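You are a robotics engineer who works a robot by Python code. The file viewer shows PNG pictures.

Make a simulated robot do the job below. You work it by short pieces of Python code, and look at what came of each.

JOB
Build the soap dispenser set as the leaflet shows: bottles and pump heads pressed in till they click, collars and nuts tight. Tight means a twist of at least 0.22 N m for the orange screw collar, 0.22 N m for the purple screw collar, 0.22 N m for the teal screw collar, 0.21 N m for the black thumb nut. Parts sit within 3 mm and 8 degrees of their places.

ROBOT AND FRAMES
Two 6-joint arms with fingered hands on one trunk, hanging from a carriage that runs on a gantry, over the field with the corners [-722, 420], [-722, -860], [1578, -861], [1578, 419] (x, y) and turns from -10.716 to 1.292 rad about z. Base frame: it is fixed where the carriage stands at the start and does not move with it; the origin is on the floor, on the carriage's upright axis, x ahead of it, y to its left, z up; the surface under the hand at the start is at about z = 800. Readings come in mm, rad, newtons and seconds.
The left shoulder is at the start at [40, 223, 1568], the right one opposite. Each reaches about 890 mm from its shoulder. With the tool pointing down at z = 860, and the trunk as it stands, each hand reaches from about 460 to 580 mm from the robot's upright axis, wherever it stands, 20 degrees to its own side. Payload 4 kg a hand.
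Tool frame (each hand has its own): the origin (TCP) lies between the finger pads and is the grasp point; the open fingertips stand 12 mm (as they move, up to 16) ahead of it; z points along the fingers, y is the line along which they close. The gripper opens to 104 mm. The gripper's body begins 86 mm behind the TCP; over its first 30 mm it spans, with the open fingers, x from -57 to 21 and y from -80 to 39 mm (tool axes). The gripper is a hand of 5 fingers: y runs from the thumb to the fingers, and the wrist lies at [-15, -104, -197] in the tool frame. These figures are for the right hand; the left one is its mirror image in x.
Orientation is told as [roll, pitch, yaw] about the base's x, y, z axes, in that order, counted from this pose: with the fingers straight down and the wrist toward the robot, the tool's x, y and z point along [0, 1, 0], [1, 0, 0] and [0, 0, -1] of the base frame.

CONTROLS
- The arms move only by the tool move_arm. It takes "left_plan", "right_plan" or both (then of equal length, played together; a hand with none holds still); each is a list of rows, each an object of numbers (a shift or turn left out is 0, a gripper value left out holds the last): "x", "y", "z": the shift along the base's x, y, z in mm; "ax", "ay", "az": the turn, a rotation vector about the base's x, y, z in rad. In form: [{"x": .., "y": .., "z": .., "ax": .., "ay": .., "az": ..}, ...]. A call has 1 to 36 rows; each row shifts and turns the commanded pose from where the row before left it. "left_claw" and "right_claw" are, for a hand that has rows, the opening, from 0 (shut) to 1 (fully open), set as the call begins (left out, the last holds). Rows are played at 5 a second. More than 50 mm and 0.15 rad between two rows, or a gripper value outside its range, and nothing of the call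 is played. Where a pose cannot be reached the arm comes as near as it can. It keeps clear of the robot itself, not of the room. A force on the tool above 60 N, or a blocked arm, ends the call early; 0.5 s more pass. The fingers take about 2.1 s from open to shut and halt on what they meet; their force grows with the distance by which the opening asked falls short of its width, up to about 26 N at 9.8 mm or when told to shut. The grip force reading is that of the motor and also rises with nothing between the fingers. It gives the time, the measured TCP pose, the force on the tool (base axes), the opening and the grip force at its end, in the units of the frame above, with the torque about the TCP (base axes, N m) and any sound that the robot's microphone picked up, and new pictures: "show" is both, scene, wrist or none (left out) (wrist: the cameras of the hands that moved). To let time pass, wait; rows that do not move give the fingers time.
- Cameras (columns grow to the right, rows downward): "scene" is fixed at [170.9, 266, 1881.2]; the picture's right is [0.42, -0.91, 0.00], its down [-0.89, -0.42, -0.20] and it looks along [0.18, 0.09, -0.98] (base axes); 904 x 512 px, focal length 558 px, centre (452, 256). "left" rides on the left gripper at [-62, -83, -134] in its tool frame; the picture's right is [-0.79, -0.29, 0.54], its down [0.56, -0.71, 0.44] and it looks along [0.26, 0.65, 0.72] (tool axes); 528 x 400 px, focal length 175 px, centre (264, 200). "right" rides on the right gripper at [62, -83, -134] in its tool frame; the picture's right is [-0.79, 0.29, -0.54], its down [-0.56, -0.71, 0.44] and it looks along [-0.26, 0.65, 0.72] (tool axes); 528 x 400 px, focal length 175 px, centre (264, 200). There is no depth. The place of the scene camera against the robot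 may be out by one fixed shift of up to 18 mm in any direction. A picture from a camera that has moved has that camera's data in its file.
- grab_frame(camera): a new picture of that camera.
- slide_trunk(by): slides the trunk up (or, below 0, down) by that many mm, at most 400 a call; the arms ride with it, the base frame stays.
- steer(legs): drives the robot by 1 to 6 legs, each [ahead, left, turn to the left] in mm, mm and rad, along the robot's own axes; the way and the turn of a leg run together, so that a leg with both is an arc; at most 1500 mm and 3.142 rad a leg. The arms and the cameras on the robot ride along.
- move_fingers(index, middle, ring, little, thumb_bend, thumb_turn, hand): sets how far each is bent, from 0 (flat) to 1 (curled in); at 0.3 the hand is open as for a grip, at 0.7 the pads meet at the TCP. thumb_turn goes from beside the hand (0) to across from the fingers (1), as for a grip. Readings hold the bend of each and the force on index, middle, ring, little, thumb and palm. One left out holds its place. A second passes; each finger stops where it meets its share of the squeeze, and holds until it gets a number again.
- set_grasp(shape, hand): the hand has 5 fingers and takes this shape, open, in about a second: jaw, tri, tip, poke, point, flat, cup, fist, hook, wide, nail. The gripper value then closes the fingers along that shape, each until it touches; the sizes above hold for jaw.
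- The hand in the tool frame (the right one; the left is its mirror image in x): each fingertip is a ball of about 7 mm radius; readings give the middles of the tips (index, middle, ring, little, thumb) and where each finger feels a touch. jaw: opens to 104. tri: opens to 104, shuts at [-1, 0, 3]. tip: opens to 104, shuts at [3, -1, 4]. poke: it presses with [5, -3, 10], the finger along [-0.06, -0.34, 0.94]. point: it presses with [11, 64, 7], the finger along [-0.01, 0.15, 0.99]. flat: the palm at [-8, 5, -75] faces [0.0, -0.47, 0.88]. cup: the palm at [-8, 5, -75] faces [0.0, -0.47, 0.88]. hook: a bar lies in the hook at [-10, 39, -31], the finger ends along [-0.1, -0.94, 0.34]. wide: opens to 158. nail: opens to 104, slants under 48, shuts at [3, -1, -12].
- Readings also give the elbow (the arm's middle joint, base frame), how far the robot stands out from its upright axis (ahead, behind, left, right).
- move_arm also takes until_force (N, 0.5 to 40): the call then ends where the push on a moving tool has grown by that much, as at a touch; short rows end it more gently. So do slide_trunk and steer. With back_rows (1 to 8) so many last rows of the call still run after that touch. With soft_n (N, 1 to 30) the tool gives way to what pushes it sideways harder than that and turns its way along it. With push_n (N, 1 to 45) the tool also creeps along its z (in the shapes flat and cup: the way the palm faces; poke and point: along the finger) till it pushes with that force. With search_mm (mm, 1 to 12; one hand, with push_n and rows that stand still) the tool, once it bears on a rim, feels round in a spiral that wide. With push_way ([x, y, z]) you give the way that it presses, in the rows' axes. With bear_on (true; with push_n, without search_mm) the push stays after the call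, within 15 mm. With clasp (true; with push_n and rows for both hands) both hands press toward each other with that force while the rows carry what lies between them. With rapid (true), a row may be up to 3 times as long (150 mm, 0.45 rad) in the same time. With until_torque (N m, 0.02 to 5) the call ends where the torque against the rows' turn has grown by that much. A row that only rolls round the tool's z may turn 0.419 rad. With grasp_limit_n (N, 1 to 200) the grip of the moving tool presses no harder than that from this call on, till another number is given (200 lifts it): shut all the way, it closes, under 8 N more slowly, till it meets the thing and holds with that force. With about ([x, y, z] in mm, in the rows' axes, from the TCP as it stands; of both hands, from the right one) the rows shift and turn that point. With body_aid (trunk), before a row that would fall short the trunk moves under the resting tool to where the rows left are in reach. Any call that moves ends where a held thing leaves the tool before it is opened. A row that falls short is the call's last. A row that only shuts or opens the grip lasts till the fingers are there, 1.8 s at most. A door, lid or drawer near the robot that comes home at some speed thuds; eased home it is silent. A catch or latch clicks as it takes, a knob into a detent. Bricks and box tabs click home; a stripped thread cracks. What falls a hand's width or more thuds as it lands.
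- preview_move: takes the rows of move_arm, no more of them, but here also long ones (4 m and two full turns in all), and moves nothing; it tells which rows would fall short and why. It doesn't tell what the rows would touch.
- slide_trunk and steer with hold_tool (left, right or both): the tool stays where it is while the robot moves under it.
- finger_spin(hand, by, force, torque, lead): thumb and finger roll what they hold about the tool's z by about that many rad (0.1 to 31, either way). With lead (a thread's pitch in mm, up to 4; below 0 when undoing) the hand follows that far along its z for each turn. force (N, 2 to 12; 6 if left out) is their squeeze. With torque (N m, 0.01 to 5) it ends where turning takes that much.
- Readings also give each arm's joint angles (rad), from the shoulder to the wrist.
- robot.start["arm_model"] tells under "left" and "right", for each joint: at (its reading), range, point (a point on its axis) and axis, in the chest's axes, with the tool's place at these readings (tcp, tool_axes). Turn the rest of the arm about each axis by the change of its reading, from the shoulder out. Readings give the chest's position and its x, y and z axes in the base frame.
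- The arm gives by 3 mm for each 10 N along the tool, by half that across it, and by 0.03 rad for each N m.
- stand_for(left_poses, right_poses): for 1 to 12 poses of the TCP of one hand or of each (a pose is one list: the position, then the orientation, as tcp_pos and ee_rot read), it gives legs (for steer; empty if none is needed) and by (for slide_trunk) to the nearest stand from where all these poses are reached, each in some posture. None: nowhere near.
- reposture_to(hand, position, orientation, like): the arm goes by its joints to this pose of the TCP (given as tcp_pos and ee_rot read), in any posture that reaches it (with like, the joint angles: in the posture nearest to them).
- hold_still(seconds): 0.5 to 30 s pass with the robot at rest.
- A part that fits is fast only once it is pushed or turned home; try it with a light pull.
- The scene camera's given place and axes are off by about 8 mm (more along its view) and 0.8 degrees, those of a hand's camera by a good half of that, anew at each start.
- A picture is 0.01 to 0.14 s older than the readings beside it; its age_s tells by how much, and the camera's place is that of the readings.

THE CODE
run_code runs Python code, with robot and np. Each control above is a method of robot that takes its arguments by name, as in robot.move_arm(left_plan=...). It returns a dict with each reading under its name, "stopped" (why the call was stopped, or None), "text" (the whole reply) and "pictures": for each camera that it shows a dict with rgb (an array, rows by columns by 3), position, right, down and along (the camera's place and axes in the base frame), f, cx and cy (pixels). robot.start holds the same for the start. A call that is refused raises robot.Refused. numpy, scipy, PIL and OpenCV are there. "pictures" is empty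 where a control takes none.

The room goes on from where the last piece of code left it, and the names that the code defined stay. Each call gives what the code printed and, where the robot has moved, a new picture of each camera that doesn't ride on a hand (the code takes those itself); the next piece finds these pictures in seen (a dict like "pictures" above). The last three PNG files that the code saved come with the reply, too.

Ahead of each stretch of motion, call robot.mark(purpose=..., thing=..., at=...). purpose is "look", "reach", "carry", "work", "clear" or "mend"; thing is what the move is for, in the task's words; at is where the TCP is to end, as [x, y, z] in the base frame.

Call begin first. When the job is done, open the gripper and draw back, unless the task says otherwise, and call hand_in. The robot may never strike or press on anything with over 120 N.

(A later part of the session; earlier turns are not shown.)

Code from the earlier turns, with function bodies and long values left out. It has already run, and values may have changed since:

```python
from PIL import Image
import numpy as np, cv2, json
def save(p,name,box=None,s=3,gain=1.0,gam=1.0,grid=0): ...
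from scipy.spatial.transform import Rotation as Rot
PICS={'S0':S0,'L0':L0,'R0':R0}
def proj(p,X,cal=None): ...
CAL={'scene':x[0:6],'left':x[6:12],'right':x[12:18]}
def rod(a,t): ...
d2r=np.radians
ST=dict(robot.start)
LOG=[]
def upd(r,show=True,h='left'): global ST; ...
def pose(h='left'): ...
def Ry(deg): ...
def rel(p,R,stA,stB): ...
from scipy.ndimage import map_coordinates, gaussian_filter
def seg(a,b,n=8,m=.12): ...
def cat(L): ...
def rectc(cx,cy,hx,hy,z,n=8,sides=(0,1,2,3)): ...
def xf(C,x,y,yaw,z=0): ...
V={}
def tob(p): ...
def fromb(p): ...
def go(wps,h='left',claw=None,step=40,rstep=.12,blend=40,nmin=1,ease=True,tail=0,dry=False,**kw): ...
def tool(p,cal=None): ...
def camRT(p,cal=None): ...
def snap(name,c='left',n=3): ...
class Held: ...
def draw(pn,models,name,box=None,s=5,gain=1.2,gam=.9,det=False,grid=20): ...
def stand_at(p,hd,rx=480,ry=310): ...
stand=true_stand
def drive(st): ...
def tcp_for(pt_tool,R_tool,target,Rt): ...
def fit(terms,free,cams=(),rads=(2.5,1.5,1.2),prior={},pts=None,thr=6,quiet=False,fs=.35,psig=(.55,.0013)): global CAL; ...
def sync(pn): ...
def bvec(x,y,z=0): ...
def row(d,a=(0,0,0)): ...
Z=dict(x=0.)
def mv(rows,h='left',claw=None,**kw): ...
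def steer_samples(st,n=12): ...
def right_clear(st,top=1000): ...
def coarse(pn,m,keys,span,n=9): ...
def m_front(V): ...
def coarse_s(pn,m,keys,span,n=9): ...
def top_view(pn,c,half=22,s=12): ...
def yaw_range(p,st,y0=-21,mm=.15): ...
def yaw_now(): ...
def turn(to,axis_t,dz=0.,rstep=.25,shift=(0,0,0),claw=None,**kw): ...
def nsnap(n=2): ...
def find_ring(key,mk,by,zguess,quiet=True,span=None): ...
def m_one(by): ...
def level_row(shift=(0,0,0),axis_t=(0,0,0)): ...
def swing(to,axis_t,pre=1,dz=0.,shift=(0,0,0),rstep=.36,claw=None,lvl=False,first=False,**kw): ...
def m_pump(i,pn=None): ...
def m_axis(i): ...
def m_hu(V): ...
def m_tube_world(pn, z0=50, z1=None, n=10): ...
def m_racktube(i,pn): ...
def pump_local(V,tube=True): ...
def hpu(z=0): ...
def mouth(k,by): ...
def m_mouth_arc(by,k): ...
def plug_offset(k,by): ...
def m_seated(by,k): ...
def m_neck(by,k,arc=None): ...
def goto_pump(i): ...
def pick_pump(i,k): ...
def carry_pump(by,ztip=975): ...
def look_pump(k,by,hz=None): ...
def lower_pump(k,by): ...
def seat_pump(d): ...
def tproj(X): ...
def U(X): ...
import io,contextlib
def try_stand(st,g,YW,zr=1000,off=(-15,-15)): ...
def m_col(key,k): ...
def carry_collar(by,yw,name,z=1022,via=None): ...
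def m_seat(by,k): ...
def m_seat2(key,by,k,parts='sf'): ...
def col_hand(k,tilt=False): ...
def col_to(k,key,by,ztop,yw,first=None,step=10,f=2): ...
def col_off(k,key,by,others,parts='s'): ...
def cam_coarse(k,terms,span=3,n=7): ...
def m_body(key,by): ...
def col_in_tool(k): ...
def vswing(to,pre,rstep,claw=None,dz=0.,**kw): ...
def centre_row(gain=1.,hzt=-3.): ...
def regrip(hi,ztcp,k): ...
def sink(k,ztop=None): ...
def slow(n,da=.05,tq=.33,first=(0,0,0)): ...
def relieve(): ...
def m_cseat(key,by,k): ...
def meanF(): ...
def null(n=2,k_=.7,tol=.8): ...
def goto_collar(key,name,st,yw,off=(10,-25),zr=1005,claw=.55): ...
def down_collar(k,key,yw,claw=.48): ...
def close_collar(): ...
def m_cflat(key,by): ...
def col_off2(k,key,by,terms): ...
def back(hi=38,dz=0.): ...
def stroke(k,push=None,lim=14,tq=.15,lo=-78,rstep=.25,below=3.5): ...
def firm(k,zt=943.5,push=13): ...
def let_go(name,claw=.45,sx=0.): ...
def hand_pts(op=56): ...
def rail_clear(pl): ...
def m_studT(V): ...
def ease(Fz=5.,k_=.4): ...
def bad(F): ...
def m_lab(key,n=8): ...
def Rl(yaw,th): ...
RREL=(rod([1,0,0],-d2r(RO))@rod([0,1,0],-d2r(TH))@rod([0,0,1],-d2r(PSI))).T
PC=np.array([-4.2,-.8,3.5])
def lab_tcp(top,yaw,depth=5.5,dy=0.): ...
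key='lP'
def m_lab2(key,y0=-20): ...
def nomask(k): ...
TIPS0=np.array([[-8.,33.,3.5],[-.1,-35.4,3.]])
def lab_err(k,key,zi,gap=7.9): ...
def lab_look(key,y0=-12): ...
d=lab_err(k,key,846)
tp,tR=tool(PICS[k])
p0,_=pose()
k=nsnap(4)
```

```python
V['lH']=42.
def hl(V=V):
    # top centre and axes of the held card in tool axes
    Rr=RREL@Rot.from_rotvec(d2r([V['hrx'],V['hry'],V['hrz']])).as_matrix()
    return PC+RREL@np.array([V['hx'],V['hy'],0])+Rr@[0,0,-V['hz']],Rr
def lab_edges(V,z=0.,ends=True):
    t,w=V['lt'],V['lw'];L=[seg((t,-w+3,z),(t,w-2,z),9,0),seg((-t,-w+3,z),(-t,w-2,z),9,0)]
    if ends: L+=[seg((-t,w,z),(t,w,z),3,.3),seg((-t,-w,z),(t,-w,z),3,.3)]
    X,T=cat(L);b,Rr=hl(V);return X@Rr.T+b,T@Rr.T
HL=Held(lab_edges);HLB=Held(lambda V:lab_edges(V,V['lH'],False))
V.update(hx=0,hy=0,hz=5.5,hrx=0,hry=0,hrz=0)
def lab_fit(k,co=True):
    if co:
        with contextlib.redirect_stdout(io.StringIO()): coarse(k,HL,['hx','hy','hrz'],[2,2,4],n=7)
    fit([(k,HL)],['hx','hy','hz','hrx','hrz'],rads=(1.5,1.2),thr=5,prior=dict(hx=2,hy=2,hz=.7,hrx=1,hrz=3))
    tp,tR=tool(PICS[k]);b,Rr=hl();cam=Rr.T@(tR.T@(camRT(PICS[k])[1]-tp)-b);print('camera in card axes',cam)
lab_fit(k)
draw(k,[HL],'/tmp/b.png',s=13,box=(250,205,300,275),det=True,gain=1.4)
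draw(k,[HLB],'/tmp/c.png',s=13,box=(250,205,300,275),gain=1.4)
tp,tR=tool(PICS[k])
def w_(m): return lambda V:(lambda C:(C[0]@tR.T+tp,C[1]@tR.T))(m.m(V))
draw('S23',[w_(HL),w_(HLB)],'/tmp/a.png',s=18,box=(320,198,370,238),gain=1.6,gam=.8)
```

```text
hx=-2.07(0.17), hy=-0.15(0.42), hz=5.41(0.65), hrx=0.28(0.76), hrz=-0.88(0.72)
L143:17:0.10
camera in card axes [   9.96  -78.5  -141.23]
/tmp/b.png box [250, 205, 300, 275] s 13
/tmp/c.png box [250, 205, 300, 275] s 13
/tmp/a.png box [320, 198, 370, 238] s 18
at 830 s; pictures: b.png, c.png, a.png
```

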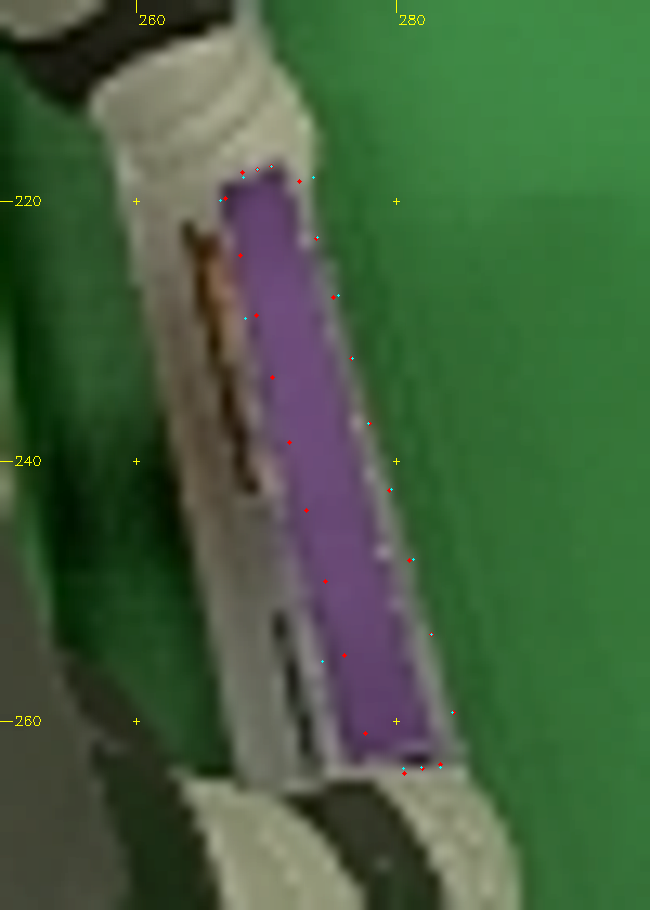

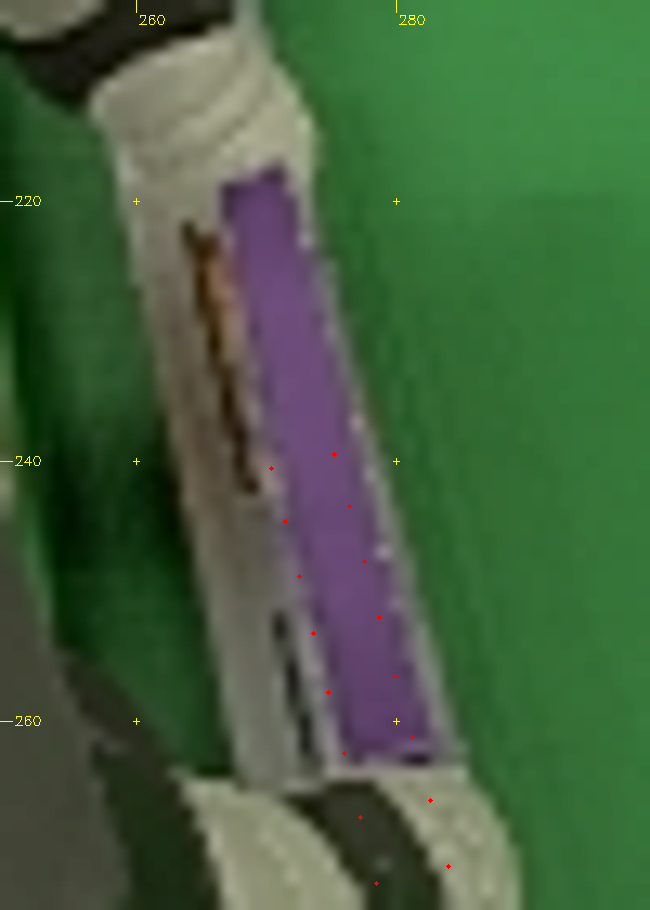

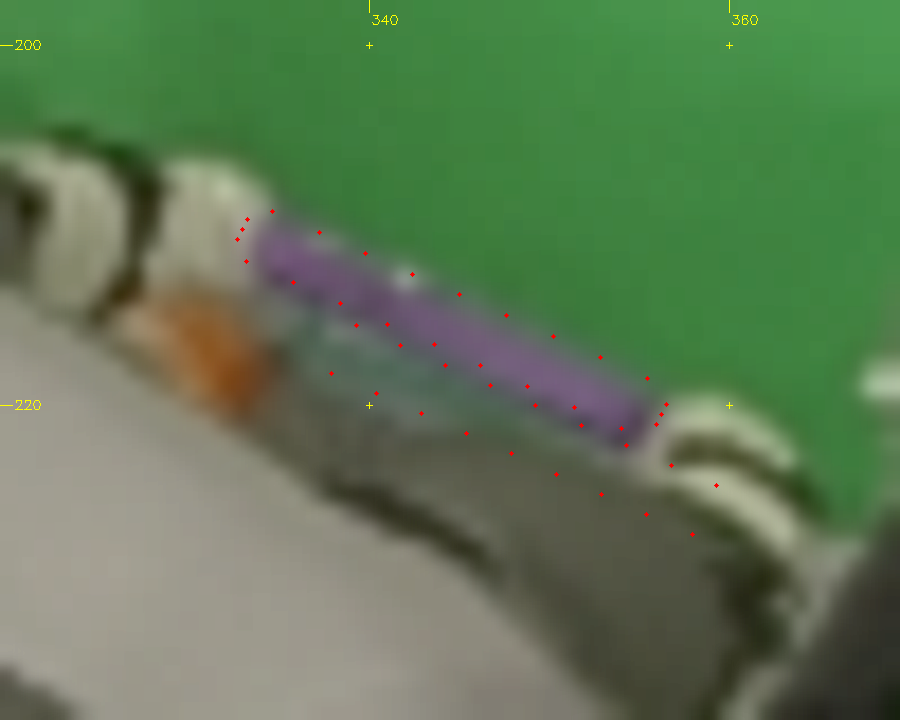

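```python
CH=dict(lP=lambda a:(a[...,0]+a[...,2])/2-a[...,1],lO=lambda a:a[...,0]-(a[...,1]+a[...,2])/2,lT=lambda a:np.minimum(a[...,1],a[...,2]*1.1)-a[...,0])
def chroma(k,key=None):
    p=PICS[k]
    if key is None: p.pop('sm',None);return
    c=gaussian_filter(np.clip(CH[key](p['f32']),0,None)*1.5,.5);p['sm']=[c,c,c]
def lab_fit(k,key,co=True):
    chroma(k,key)
    if co:
        with contextlib.redirect_stdout(io.StringIO()): coarse(k,HL,['hx','hy','hrz'],[2,2,4],n=7)
    fit([(k,HL)],['hx','hy','hz','hrx','hrz'],rads=(1.5,1.2),thr=5,prior=dict(hx=2,hy=2,hz=.7,hrx=1,hrz=3))
    chroma(k)
lab_fit(k,key)
draw(k,[HL],'/tmp/b.png',s=13,box=(250,205,300,275),gain=1.4)
def lab_target(by,zbot,dx=0.,lean=0.):
    b,Rr=hl();bb=b+Rr@[0,0,V['lH']]
    return tcp_for(bb,Rr,fromb([V['sx']+dx,by,zbot]),Ry(90+V['bw'])@rod([0,1,0],-d2r(lean)))
def to_slot(by,key):
    p2,R2=lab_target(by,850,-45);p0,R0_=pose();st0=stand()
    # stand at which the present arm pose puts the card 45 mm before its slot
    hd=st0[2]+d2r(V['bw']);r_=rod([0,0,1],-st0[2])@(p0-[st0[0],st0[1],0]);st=stand_at(p2,np.degrees(hd),r_[0],r_[1])
    way=[tob(rel(p0,R0_,st0,s)[0]) for s in steer_samples(st)];print([w[:2].round().tolist() for w in way])
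    right_clear(st,990);return st
st=to_slot(0,key);print(st)
```

```text
hx=-0.82(0.14), hy=-0.88(0.62), hz=5.26(0.68), hrx=0.32(0.99), hrz=0.39(0.60)
L143:21:0.20
/tmp/b.png box [250, 205, 300, 275] s 13
[[-391.0, 402.0], [-358.0, 370.0], [-326.0, 338.0], [-295.0, 304.0], [-266.0, 269.0], [-237.0, 234.0], [-210.0, 197.0], [-184.0, 159.0], [-159.0, 121.0], [-136.0, 82.0], [-114.0, 42.0], [-93.0, 1.0]]
right hand: to assembly 164, to leaflet 344, end [ 230. -701.  996.] lowest 960.0
(np.float64(-114.56195713402025), np.float64(-213.41843030653058), np.float64(-0.199893105673824), 1391.0)
at 830 s; pictures: b.png
```

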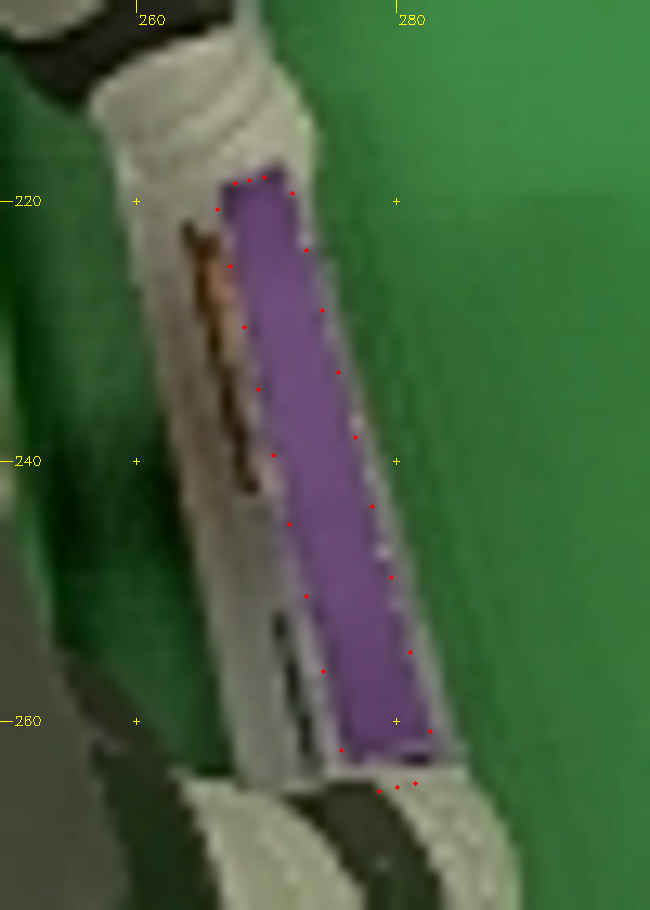

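```python
drive(st)
k=nsnap(4);snap('S24','scene',4)
V['hy']=.2
draw(k,[HL,m_front],'/tmp/b.png',s=5,box=(200,150,410,360),gain=1.4)
save(PICS['S24'],'/tmp/a.png',(540,180,720,340),6,1.6,.8,20)
```

```text
t832.8 stop=None p=[449.3  92.5 895.3] rpy=[-28.5  -0.5  75.7] F=[0.8, 0.3, 0.3] M=[0.03, 0.03, 0.0] w=41.1 gf=14.2 ff=[12.7, 0.0, 0.0, 0.1, 12.8, 0.1]
   left_touch: [[-8.0, 23.1, 4.5], -, -, -, [-1.8, -24.9, 3.2]]
   stand [-112.3  -210.7    -0.19 1389.7 ] wanted [-114.56 -213.42   -0.2  1391.  ]
/tmp/b.png box [200, 150, 410, 360] s 5
at 833 s; pictures: scene, b.png, a.png
```

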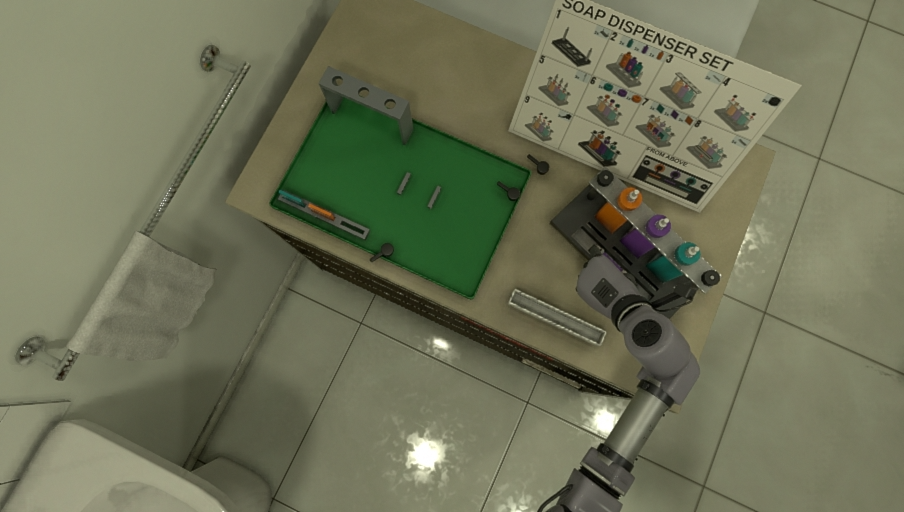

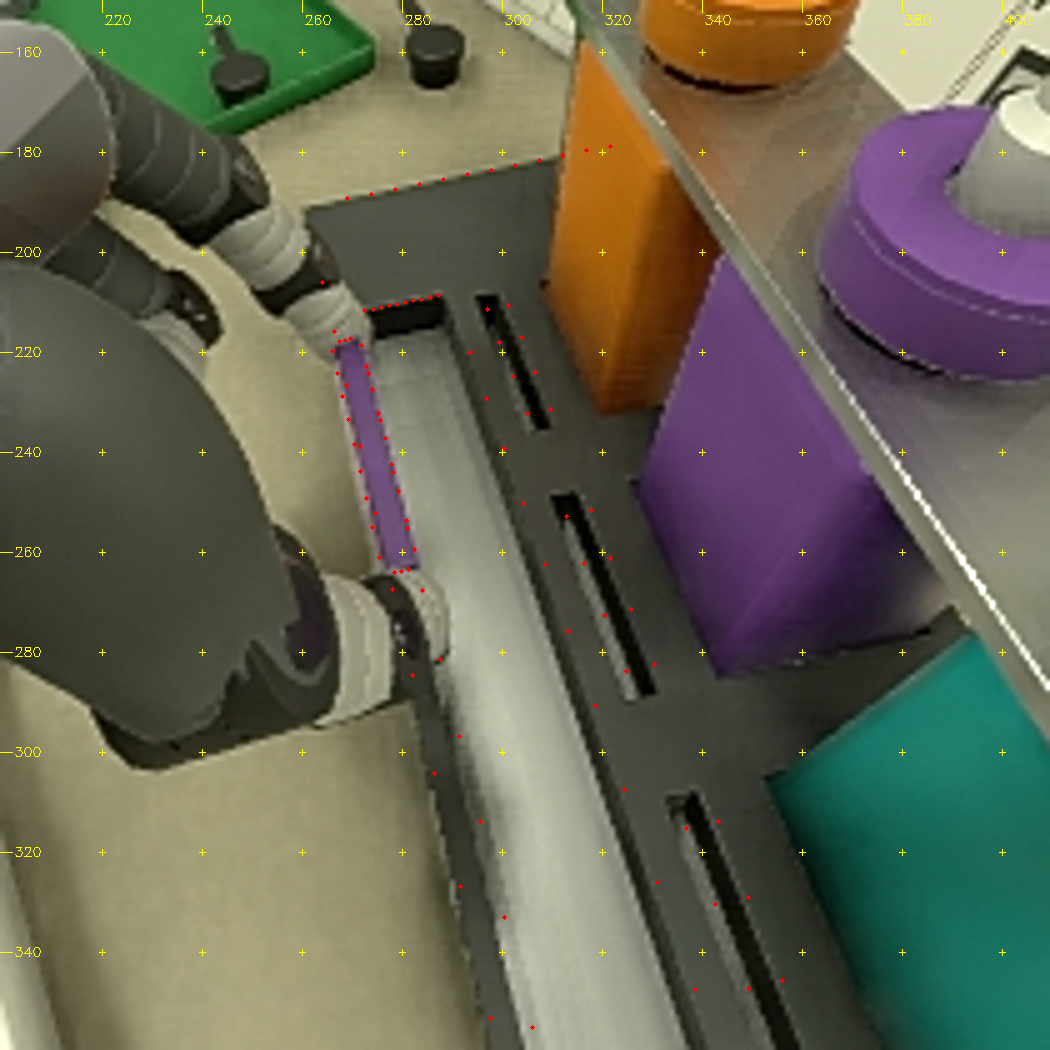

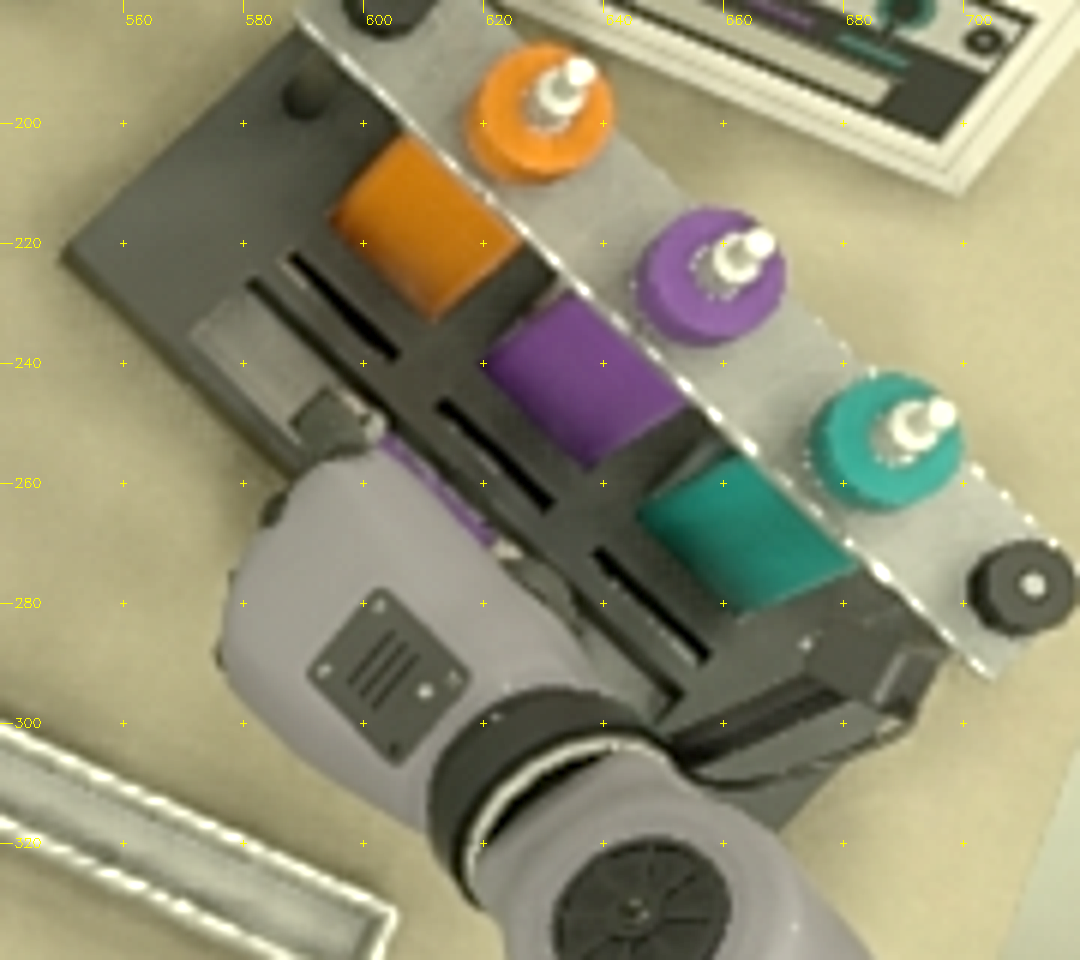

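```python
def m_slots(V):
    z=V['bz'];L=[]
    for i in(-1,0,1): L+=[rectc(V['sx'],i*V['pitch'],V['sh'],V['sl'],z,6,(0,2)),rectc(V['sx'],i*V['pitch'],V['sh'],V['sl'],z,2,(1,3))]
    L+=[rectc(V['tx'],0,V['th'],V['tl'],z,12,(0,)),rectc(V['tx'],0,V['th'],V['tl'],z,5,(3,)),rectc(V['ox'],0,V['oh'],V['ol'],z,8,(3,))]
    return xf(cat(L),V['bx'],V['by'],V['bw'])
def labmask(k):
    p=PICS[k];m=np.zeros((400,528),np.uint8)
    cv2.fillPoly(m,[np.array([(0,150),(215,150),(262,185),(277,215),(276,222),(286,262),(292,280),(282,295),(230,308),(0,400)],np.int32)],1);p['mask']=m;p.pop('mask2',None)
HLe=Held(lambda V:(lambda C:(C[0][18:],C[1][18:]))(lab_edges(V)))
HLl=Held(lambda V:lab_edges(V,0,False))
def lab_fit(k,key):
    nomask(k);chroma(k,key)
    with contextlib.redirect_stdout(io.StringIO()): coarse(k,HLl,['hx','hrz'],[1.5,3],n=7)
    fit([(k,HLl)],['hx','hrz'],rads=(1.3,1.2),thr=5,prior=dict(hx=2,hrz=3));chroma(k)
    fit([(k,HLe)],['hy'],rads=(1.5,1.2),thr=5,prior=dict(hy=1.5));labmask(k)
lab_fit(k,key)
coarse(k,m_slots,['bx','by','bw'],[3,3,1.5],n=9)
fit([(k,m_slots),('S24',m_front),('S24',m_cseat('qP',0,'S24'))],['bx','by','bw'],(k,),rads=(1.5,1.2),thr=4,prior=dict(bx=3,by=3,bw=1))
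fit([(k,m_slots)],['sx','sh','sl'],rads=(1.2,1.2),thr=4,prior=dict(sx=.5,sh=.3,sl=.5))
draw(k,[HL,m_slots],'/tmp/b.png',s=7,box=(250,195,390,345),gain=1.8,det=True)
```

```text
hx=-1.10(0.16), hrz=0.48(0.66)
L144:18:0.30
hy=0.00(0.27)
L144:6:0.30
coarse {'bx': np.float64(537.1), 'by': np.float64(48.3), 'bw': np.float64(-21.5)}
bx=538.49(0.17), by=47.74(0.16), bw=-21.50(0.11)
L144 [ 1.4  -0.41  0.13] [-0.02 -0.03  0.01] sd [0.24 0.23 0.34]
L144:63:0.17 S24:66:0.17 S24:30:0.16
sx=-42.04(0.11), sh=3.50(0.10), sl=24.67(0.16)
L144:65:0.09
/tmp/b.png box [250, 195, 390, 345] s 7
at 833 s; pictures: b.png
```

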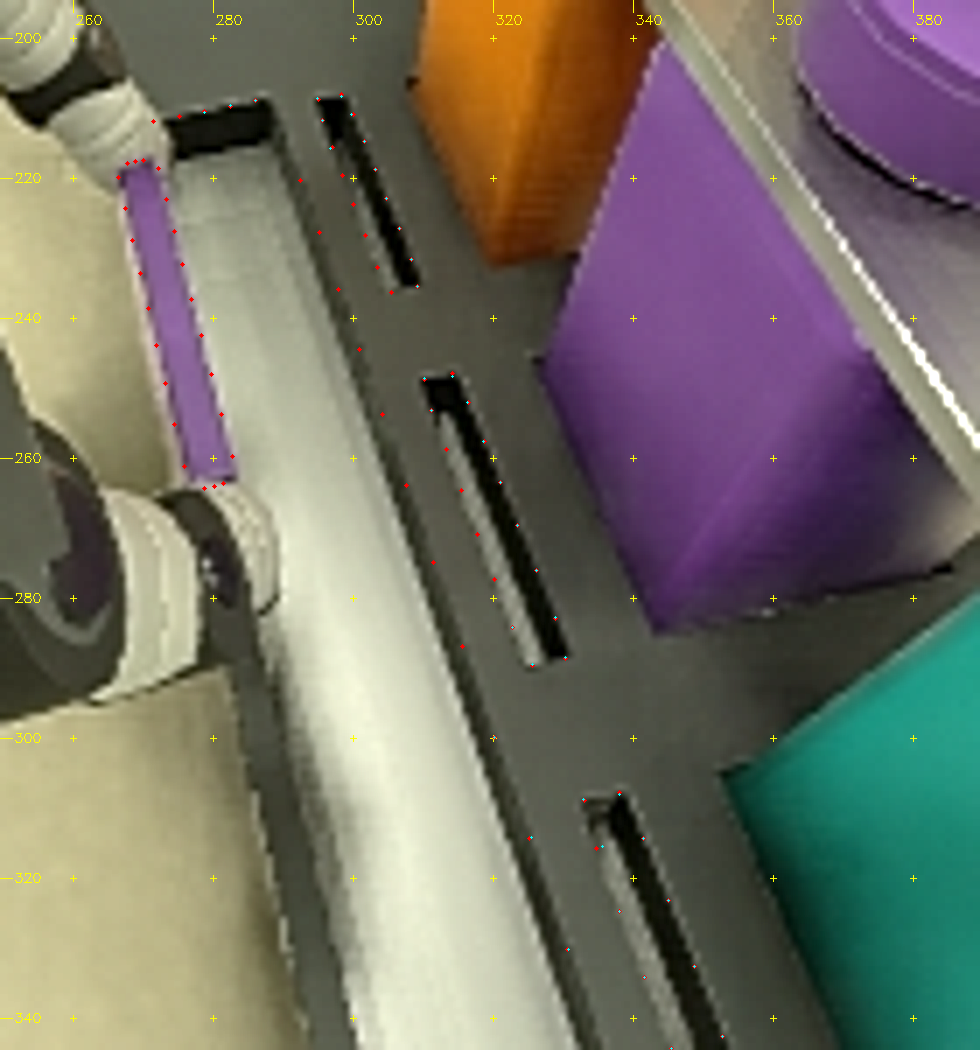

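```python
def over_slot(k,by,zb=833.5):
    sync(k);pa,Ra=lab_target(by,zb+10);pb,Rb_=lab_target(by,zb)
    go([(pa,Ra),(pb,None)],step=16,blend=6,tail=1)
def slot_look(by,key):
    k=nsnap(3);lab_fit(k,key)
    cam_coarse(k,[m_slots],span=2,n=5)
    fit([(k,m_slots)],[],(k,),rads=(1.3,1.2),thr=4,psig=(1.2,.0013))
    tp,tR=tool(PICS[k]);b,Rr=hl();Rw=rod([0,0,1],-d2r(V['bw']))@tR@Rr
    top=tob(tp+tR@b);bot=tob(tp+tR@(b+Rr@[0,0,V['lH']]))
    print('top',top-[V['sx'],by,0],'bottom',bot-[V['sx'],by,0],'yaw',np.degrees(np.arctan2(-Rw[0,1],Rw[1,1])).round(2),'tilt',np.degrees(Rw[:2,2]).round(2))
    return k,bot-[V['sx'],by,0],np.arctan2(-Rw[0,1],Rw[1,1])
over_slot(k,0)
k,e,ey=slot_look(0,key)
draw(k,[HL,m_slots],'/tmp/b.png',s=7,box=(235,185,335,345),gain=1.8)
snap('S25','scene',4);save(PICS['S25'],'/tmp/a.png',(580,210,680,300),10,1.8,.8,20)
```

```text
t834.9 stop=None p=[491.6  67.  871.9] rpy=[-28.   -0.9  75.7] F=[-0.7, -0.1, 0.6] M=[-0.03, 0.0, 0.0] w=41.0 gf=13.7 ff=[12.7, 0.0, 0.0, 0.0, 12.7, 0.0]
   left_touch: [[-6.8, 23.1, 4.2], -, -, -, [0.1, -24.1, 3.1]]
   left joints allow a turn about the tool's z of: [1.222, -1.571]
hx=-0.43(0.14), hrz=1.52(0.56)
L145:17:0.14
hy=-0.44(0.27)
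L145:5:0.21
cam coarse [ 2.  -2.   1.5]
L145 [ 1.55 -1.85  0.15] [-0.01 -0.    0.01] sd [0.2  0.23 0.69]
L145:17:0.22
top [ -0.83  -0.84 876.79] bottom [ -1.03  -0.82 834.79] yaw -0.88 tilt [-0.27  0.02]
/tmp/b.png box [235, 185, 335, 345] s 7
at 835 s; pictures: scene, b.png, a.png
```

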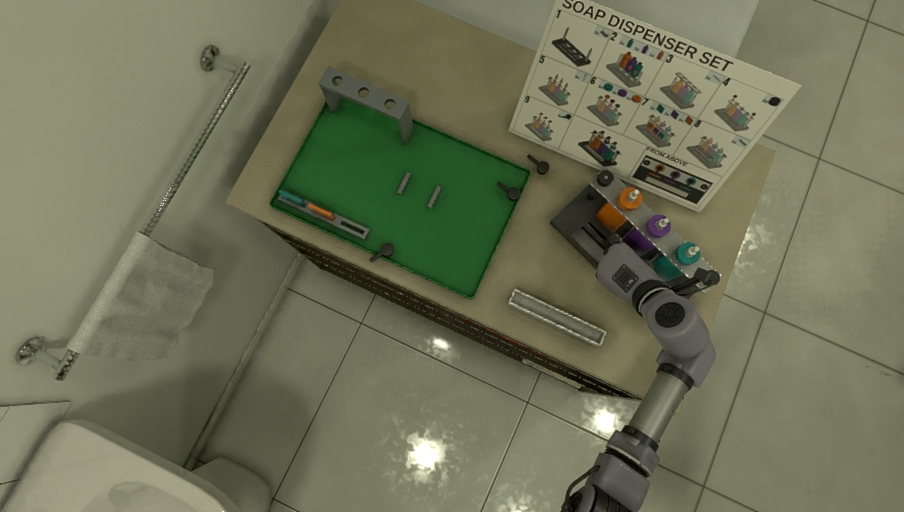

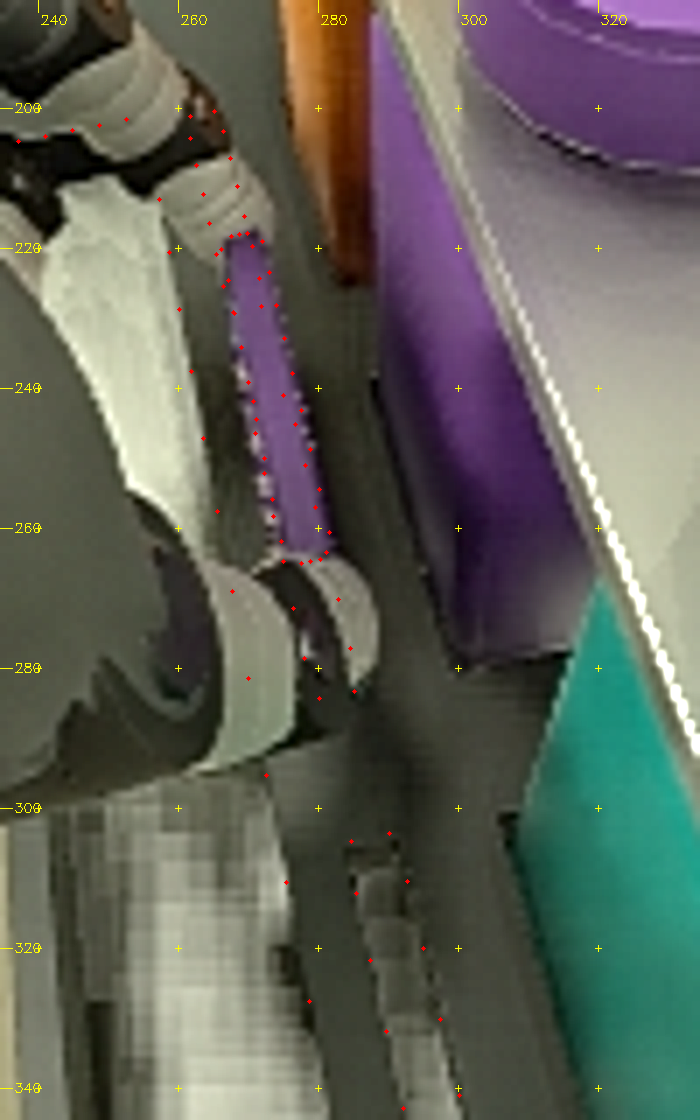

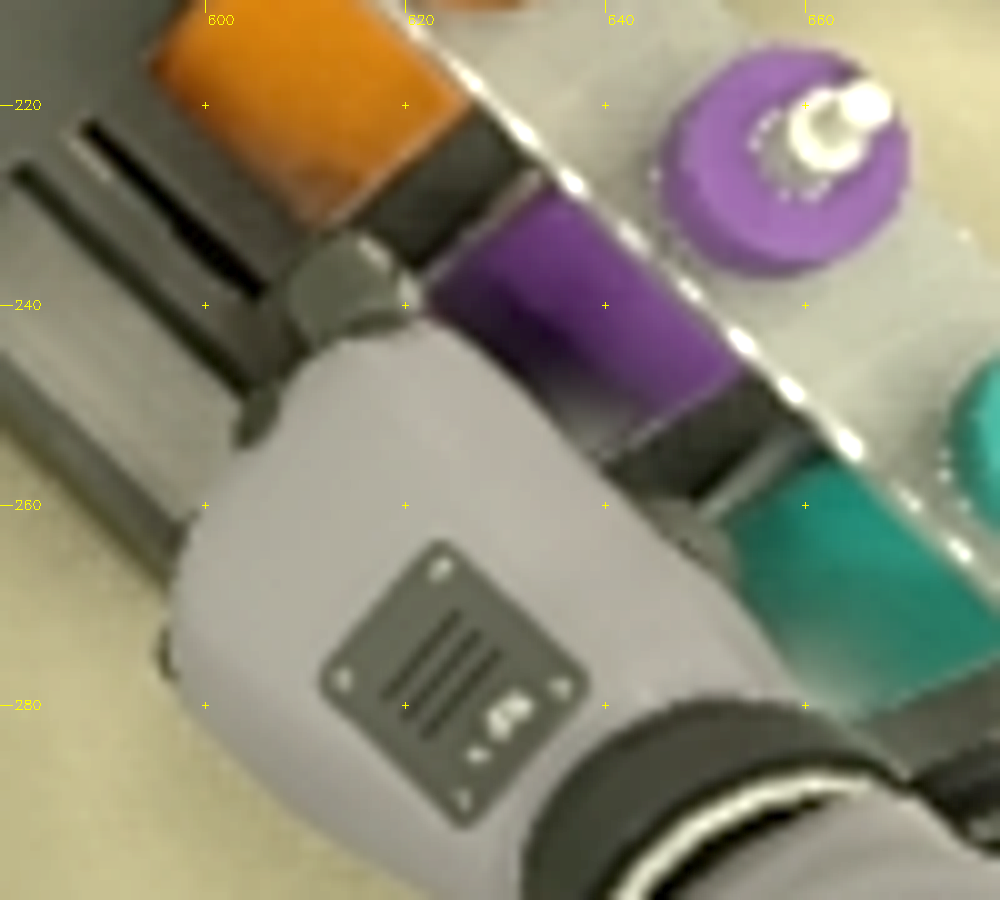

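```python
def m_pock(V):
    z=V['bz'];L=[]
    for i in(-1,0,1):
        c=i*V['pitch'];h=V['bh']
        L+=[seg((-h,c-h,z),(-h,c+h,z),6),seg((-h,c-h,z),(h*.2,c-h,z),5)]
    return xf(cat(L),V['bx'],V['by'],V['bw'])
draw(k,[m_slots,m_pock,m_cflat('qP',0),m_cflat('qT',-68)],'/tmp/b.png',s=4.2,box=(225,150,465,400),gain=2.2)
draw('L144',[m_slots,m_pock,m_cflat('qP',0),m_cflat('qT',-68)],'/tmp/a.png',s=4.2,box=(250,150,490,400),gain=2.2)
draw(k,[m_slots],'/tmp/c.png',s=11,box=(262,290,322,380),gain=2.6,det=True)
```

```text
/tmp/b.png box [225, 150, 465, 400] s 4.2
/tmp/a.png box [250, 150, 490, 400] s 4.2
/tmp/c.png box [262, 290, 322, 380] s 11
at 835 s; pictures: b.png, a.png, c.png
```

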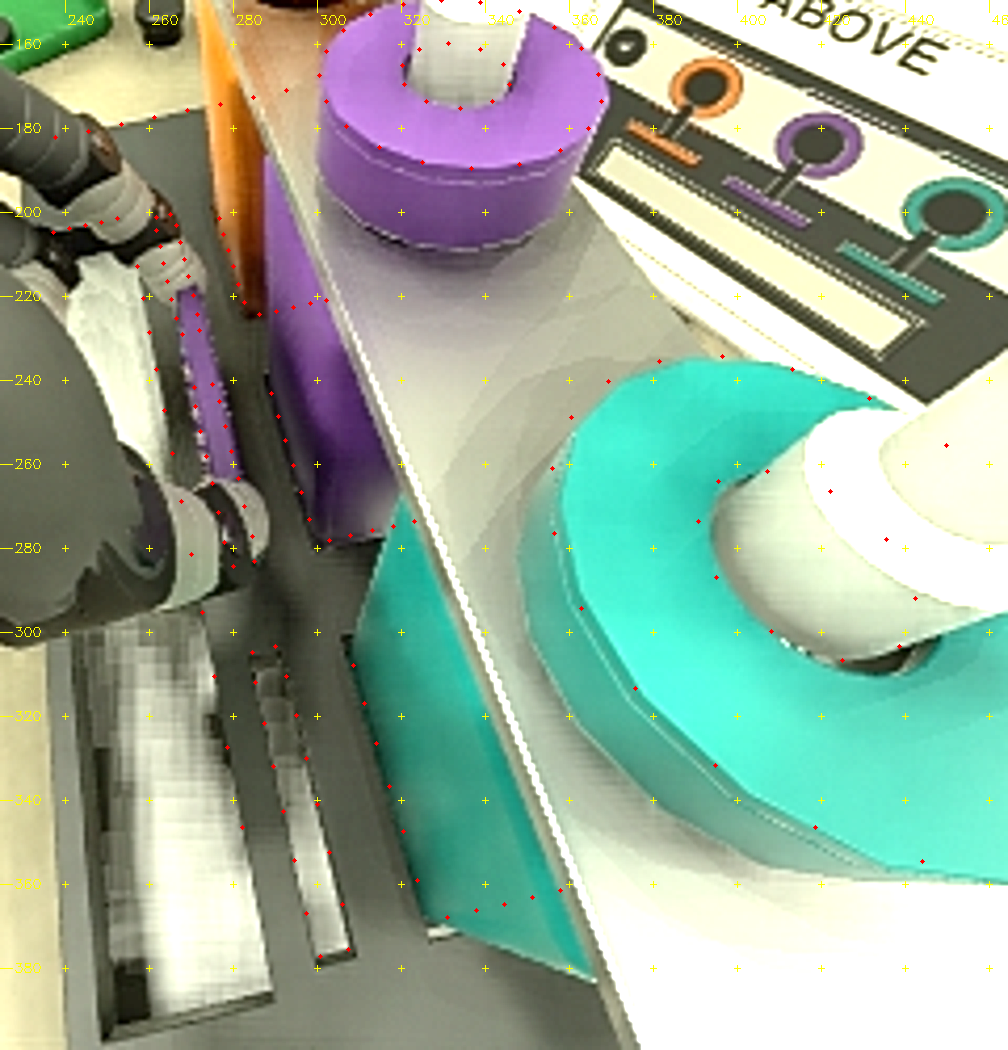

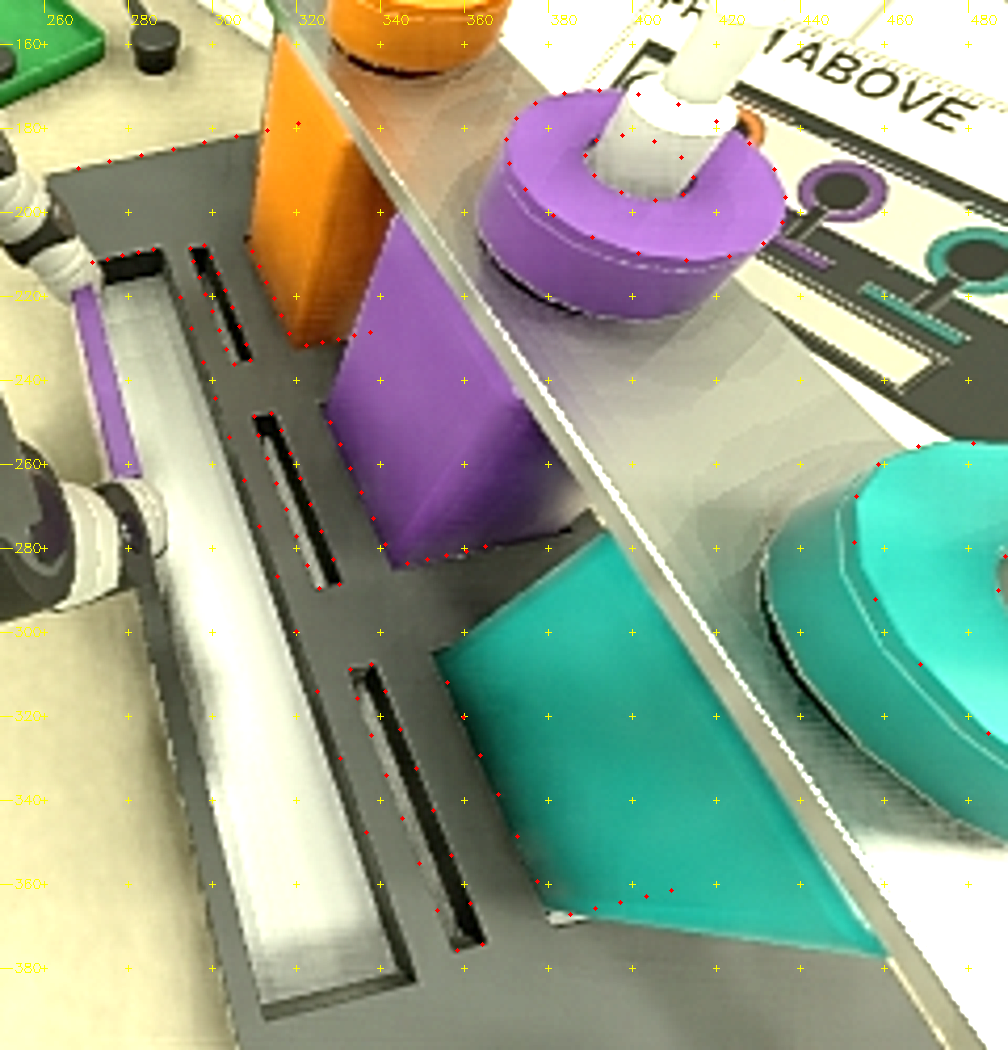

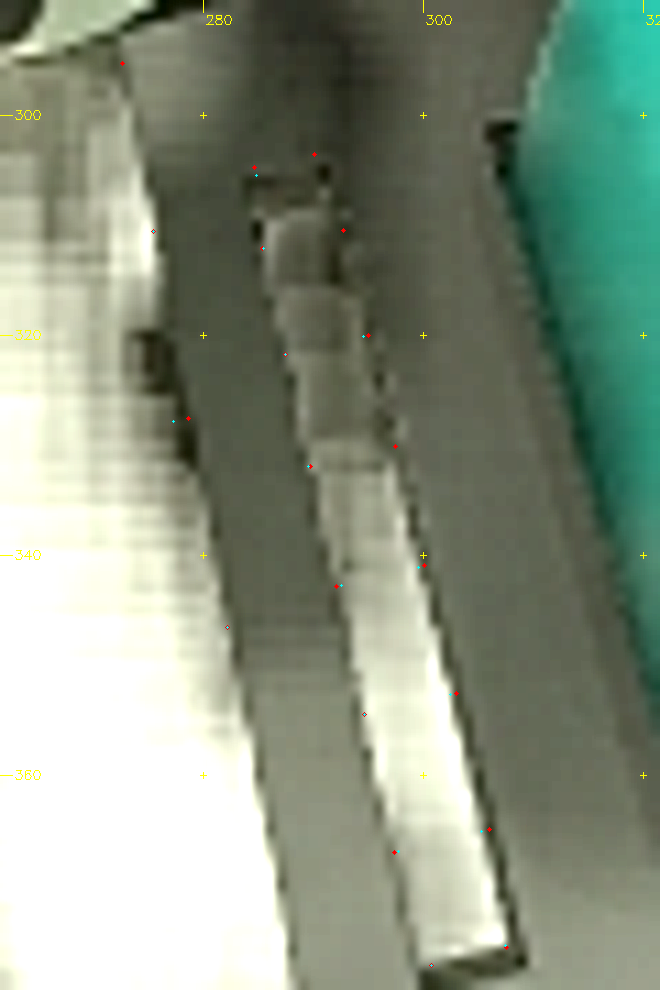

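```python
def corners():
    z=V['bz'];pk=V['pk'];P_={}
    for nm,i in(('O',1),('P',0),('T',-1)):
        c=i*V['pitch']
        P_['pk%sf'%nm]=(-pk,c+pk,z);P_['pk%sn'%nm]=(-pk,c-pk,z)
        for a,sx_ in(('F',-1),('B',1)):
            P_['sl%s%sf'%(nm,a)]=(V['sx']+sx_*V['sh'],c+V['sl'],z);P_['sl%s%sn'%(nm,a)]=(V['sx']+sx_*V['sh'],c-V['sl'],z)
    P_['trBn']=(V['tx']+V['th'],-V['tl'],z);P_['trFn']=(V['tx']-V['th'],-V['tl'],z);P_['trBf']=(V['tx']+V['th'],V['tl'],z)
    return {a:fromb(b) for a,b in P_.items()}
def ctile(pns,names,fn,size=14,s=13):
    C=corners();rows_=[]
    for pn in pns:
        ims=[]
        for nm in names:
            u=proj(PICS[pn],C[nm]);x0,y0=int(round(u[0]))-size//2,int(round(u[1]))-size//2
            a=PICS[pn]['f32'];M_=np.float32([[1/s,0,x0-.5+.5/s],[0,1/s,y0-.5+.5/s]])
            im=cv2.warpAffine(a,M_,(size*s,size*s),flags=cv2.INTER_CUBIC|cv2.WARP_INVERSE_MAP);im=(255*np.clip(im/160,0,1)**.6).astype(np.uint8).copy()
            cv2.drawMarker(im,(int((u[0]-x0+.5)*s),int((u[1]-y0+.5)*s)),(255,0,0),cv2.MARKER_CROSS,14,1);cv2.putText(im,nm,(2,12),0,.45,(255,255,0),1);ims.append(im)
        rows_.append(np.hstack(ims))
    Image.fromarray(np.vstack(rows_)).save(fn)
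ctile(['L144',k],['pkPf','pkTf','pkTn','slTFf','slTBn','trBn'],'/tmp/a.png')
```

```text
at 835 s; pictures: a.png
```

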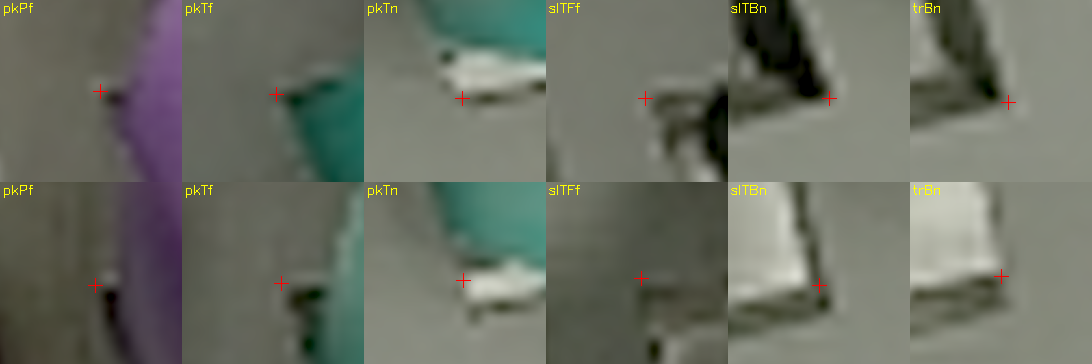

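```python
def pin(k,offs,sig=.3):
    C=corners();obs={nm:proj(PICS[k],C[nm])+np.array(o) for nm,o in offs.items()}
    def pts(W,cal): return np.ravel([(proj(PICS[k],C[nm],cal)-u)/sig for nm,u in obs.items()])
    fit([],[],(k,),rads=(1,),pts=pts,psig=(1.5,.0015));print(np.round(pts(V,CAL)*sig,2))
def slot_err(k,by):
    tp,tR=tool(PICS[k]);b,Rr=hl();Rw=rod([0,0,1],-d2r(V['bw']))@tR@Rr
    top=tob(tp+tR@b);bot=tob(tp+tR@(b+Rr@[0,0,V['lH']]))
    print('top',top-[V['sx'],by,0],'bottom',bot-[V['sx'],by,0],'yaw',np.degrees(np.arctan2(-Rw[0,1],Rw[1,1])).round(2),'tilt',np.degrees(Rw[:2,2]).round(2))
    return bot-[V['sx'],by,0],np.arctan2(-Rw[0,1],Rw[1,1])
pin(k,dict(pkPf=(.25,.1),pkTf=(.25,.35),pkTn=(.8,2.3),slTFf=(-.3,.9),slTBn=(.85,1.7),trBn=(.9,2.2)))
e,ey=slot_err(k,0)
ctile(['L144',k],['pkPf','pkTf','pkTn','slTFf','slTBn','trBn'],'/tmp/a.png')
draw(k,[HL],'/tmp/b.png',s=13,box=(250,205,300,275),gain=1.6)
```

```text
L145 [ 1.91 -0.94 -1.43] [ 0.   -0.   -0.03] sd [0.15 0.11 0.47]

[-0.08 -0.04  0.22  0.38  0.13 -0.42  0.54 -0.09 -0.16  0.27 -0.46 -0.03]
top [ -0.84   0.14 875.21] bottom [ -1.03   0.16 833.21] yaw -0.92 tilt [-0.27  0.03]
/tmp/b.png box [250, 205, 300, 275] s 13
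at 835 s; pictures: a.png, b.png
```

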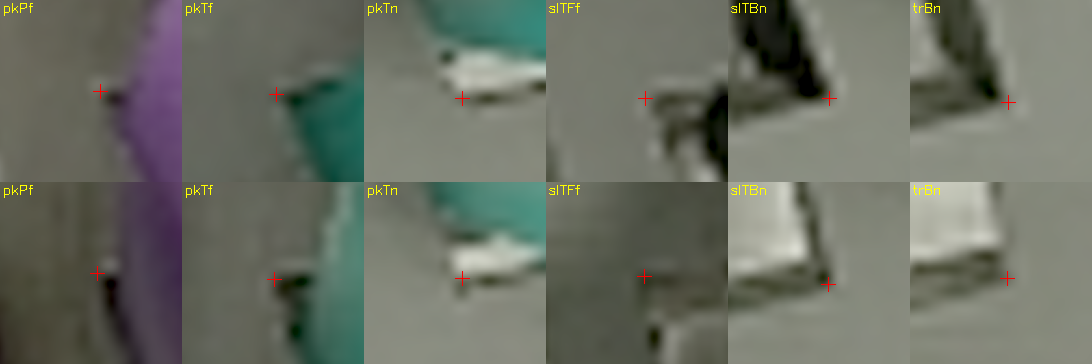

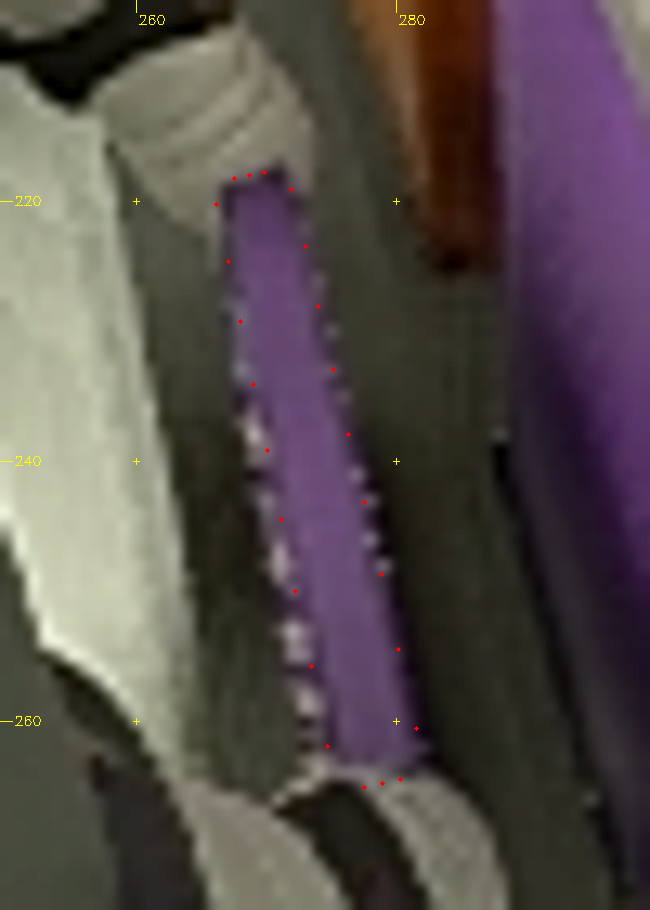

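```python
V['hy']=.1;e,ey=slot_err(k,0)
def insert(e,ey,depth=13.5):
    s_=bvec(-e[0]*.9,-e[1]*.9);tot=e[2]-V['bz']+depth
    n=int(np.ceil((tot-3)/2.5));R=pose()[1]
    rows=[row([s_[0],s_[1],-1],(0,0,-ey)),row([0,0,-2])]+[row([0,0,-(tot-3)/n])]*n+[Z]
    upd(robot.move_arm(left_plan=rows,about=(R@hl()[0]).tolist(),until_force=2))
    tp,R=pose();print('card top',(tp+R@hl()[0])[2])
insert(e,ey)
k=nsnap(3);draw(k,[HL,m_slots],'/tmp/b.png',s=7,box=(235,185,335,345),gain=1.8)
```

```text
top [ -0.84   0.68 875.21] bottom [ -1.04   0.7  833.22] yaw -0.92 tilt [-0.27  0.03]
t836.5 stop=stopped in row 6 (left hand): the force on the tool changed by as much as was asked; the commanded pose now lies on the row's line, as far along as the tool got p=[493.1  65.3 866.3] rpy=[-28.   -1.   76.2] F=[0.2, -0.2, -0.2] M=[0.01, 0.0, -0.02] w=43.0 gf=14.4 ff=[14.2, 0.0, 0.1, 0.0, 14.3, 0.0]
   left_touch: [[-6.7, 22.0, 3.2], -, -, -, [0.4, -24.6, 1.7]]
   left joints allow a turn about the tool's z of: [1.222, -1.571]
   stopped in row 6 (left hand): the force on the tool changed by as much as was asked; the commanded pose now lies on the row's line, as far along as the tool got
card top 870.4245535918566
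/tmp/b.png box [235, 185, 335, 345] s 7
at 837 s; pictures: scene, b.png
```

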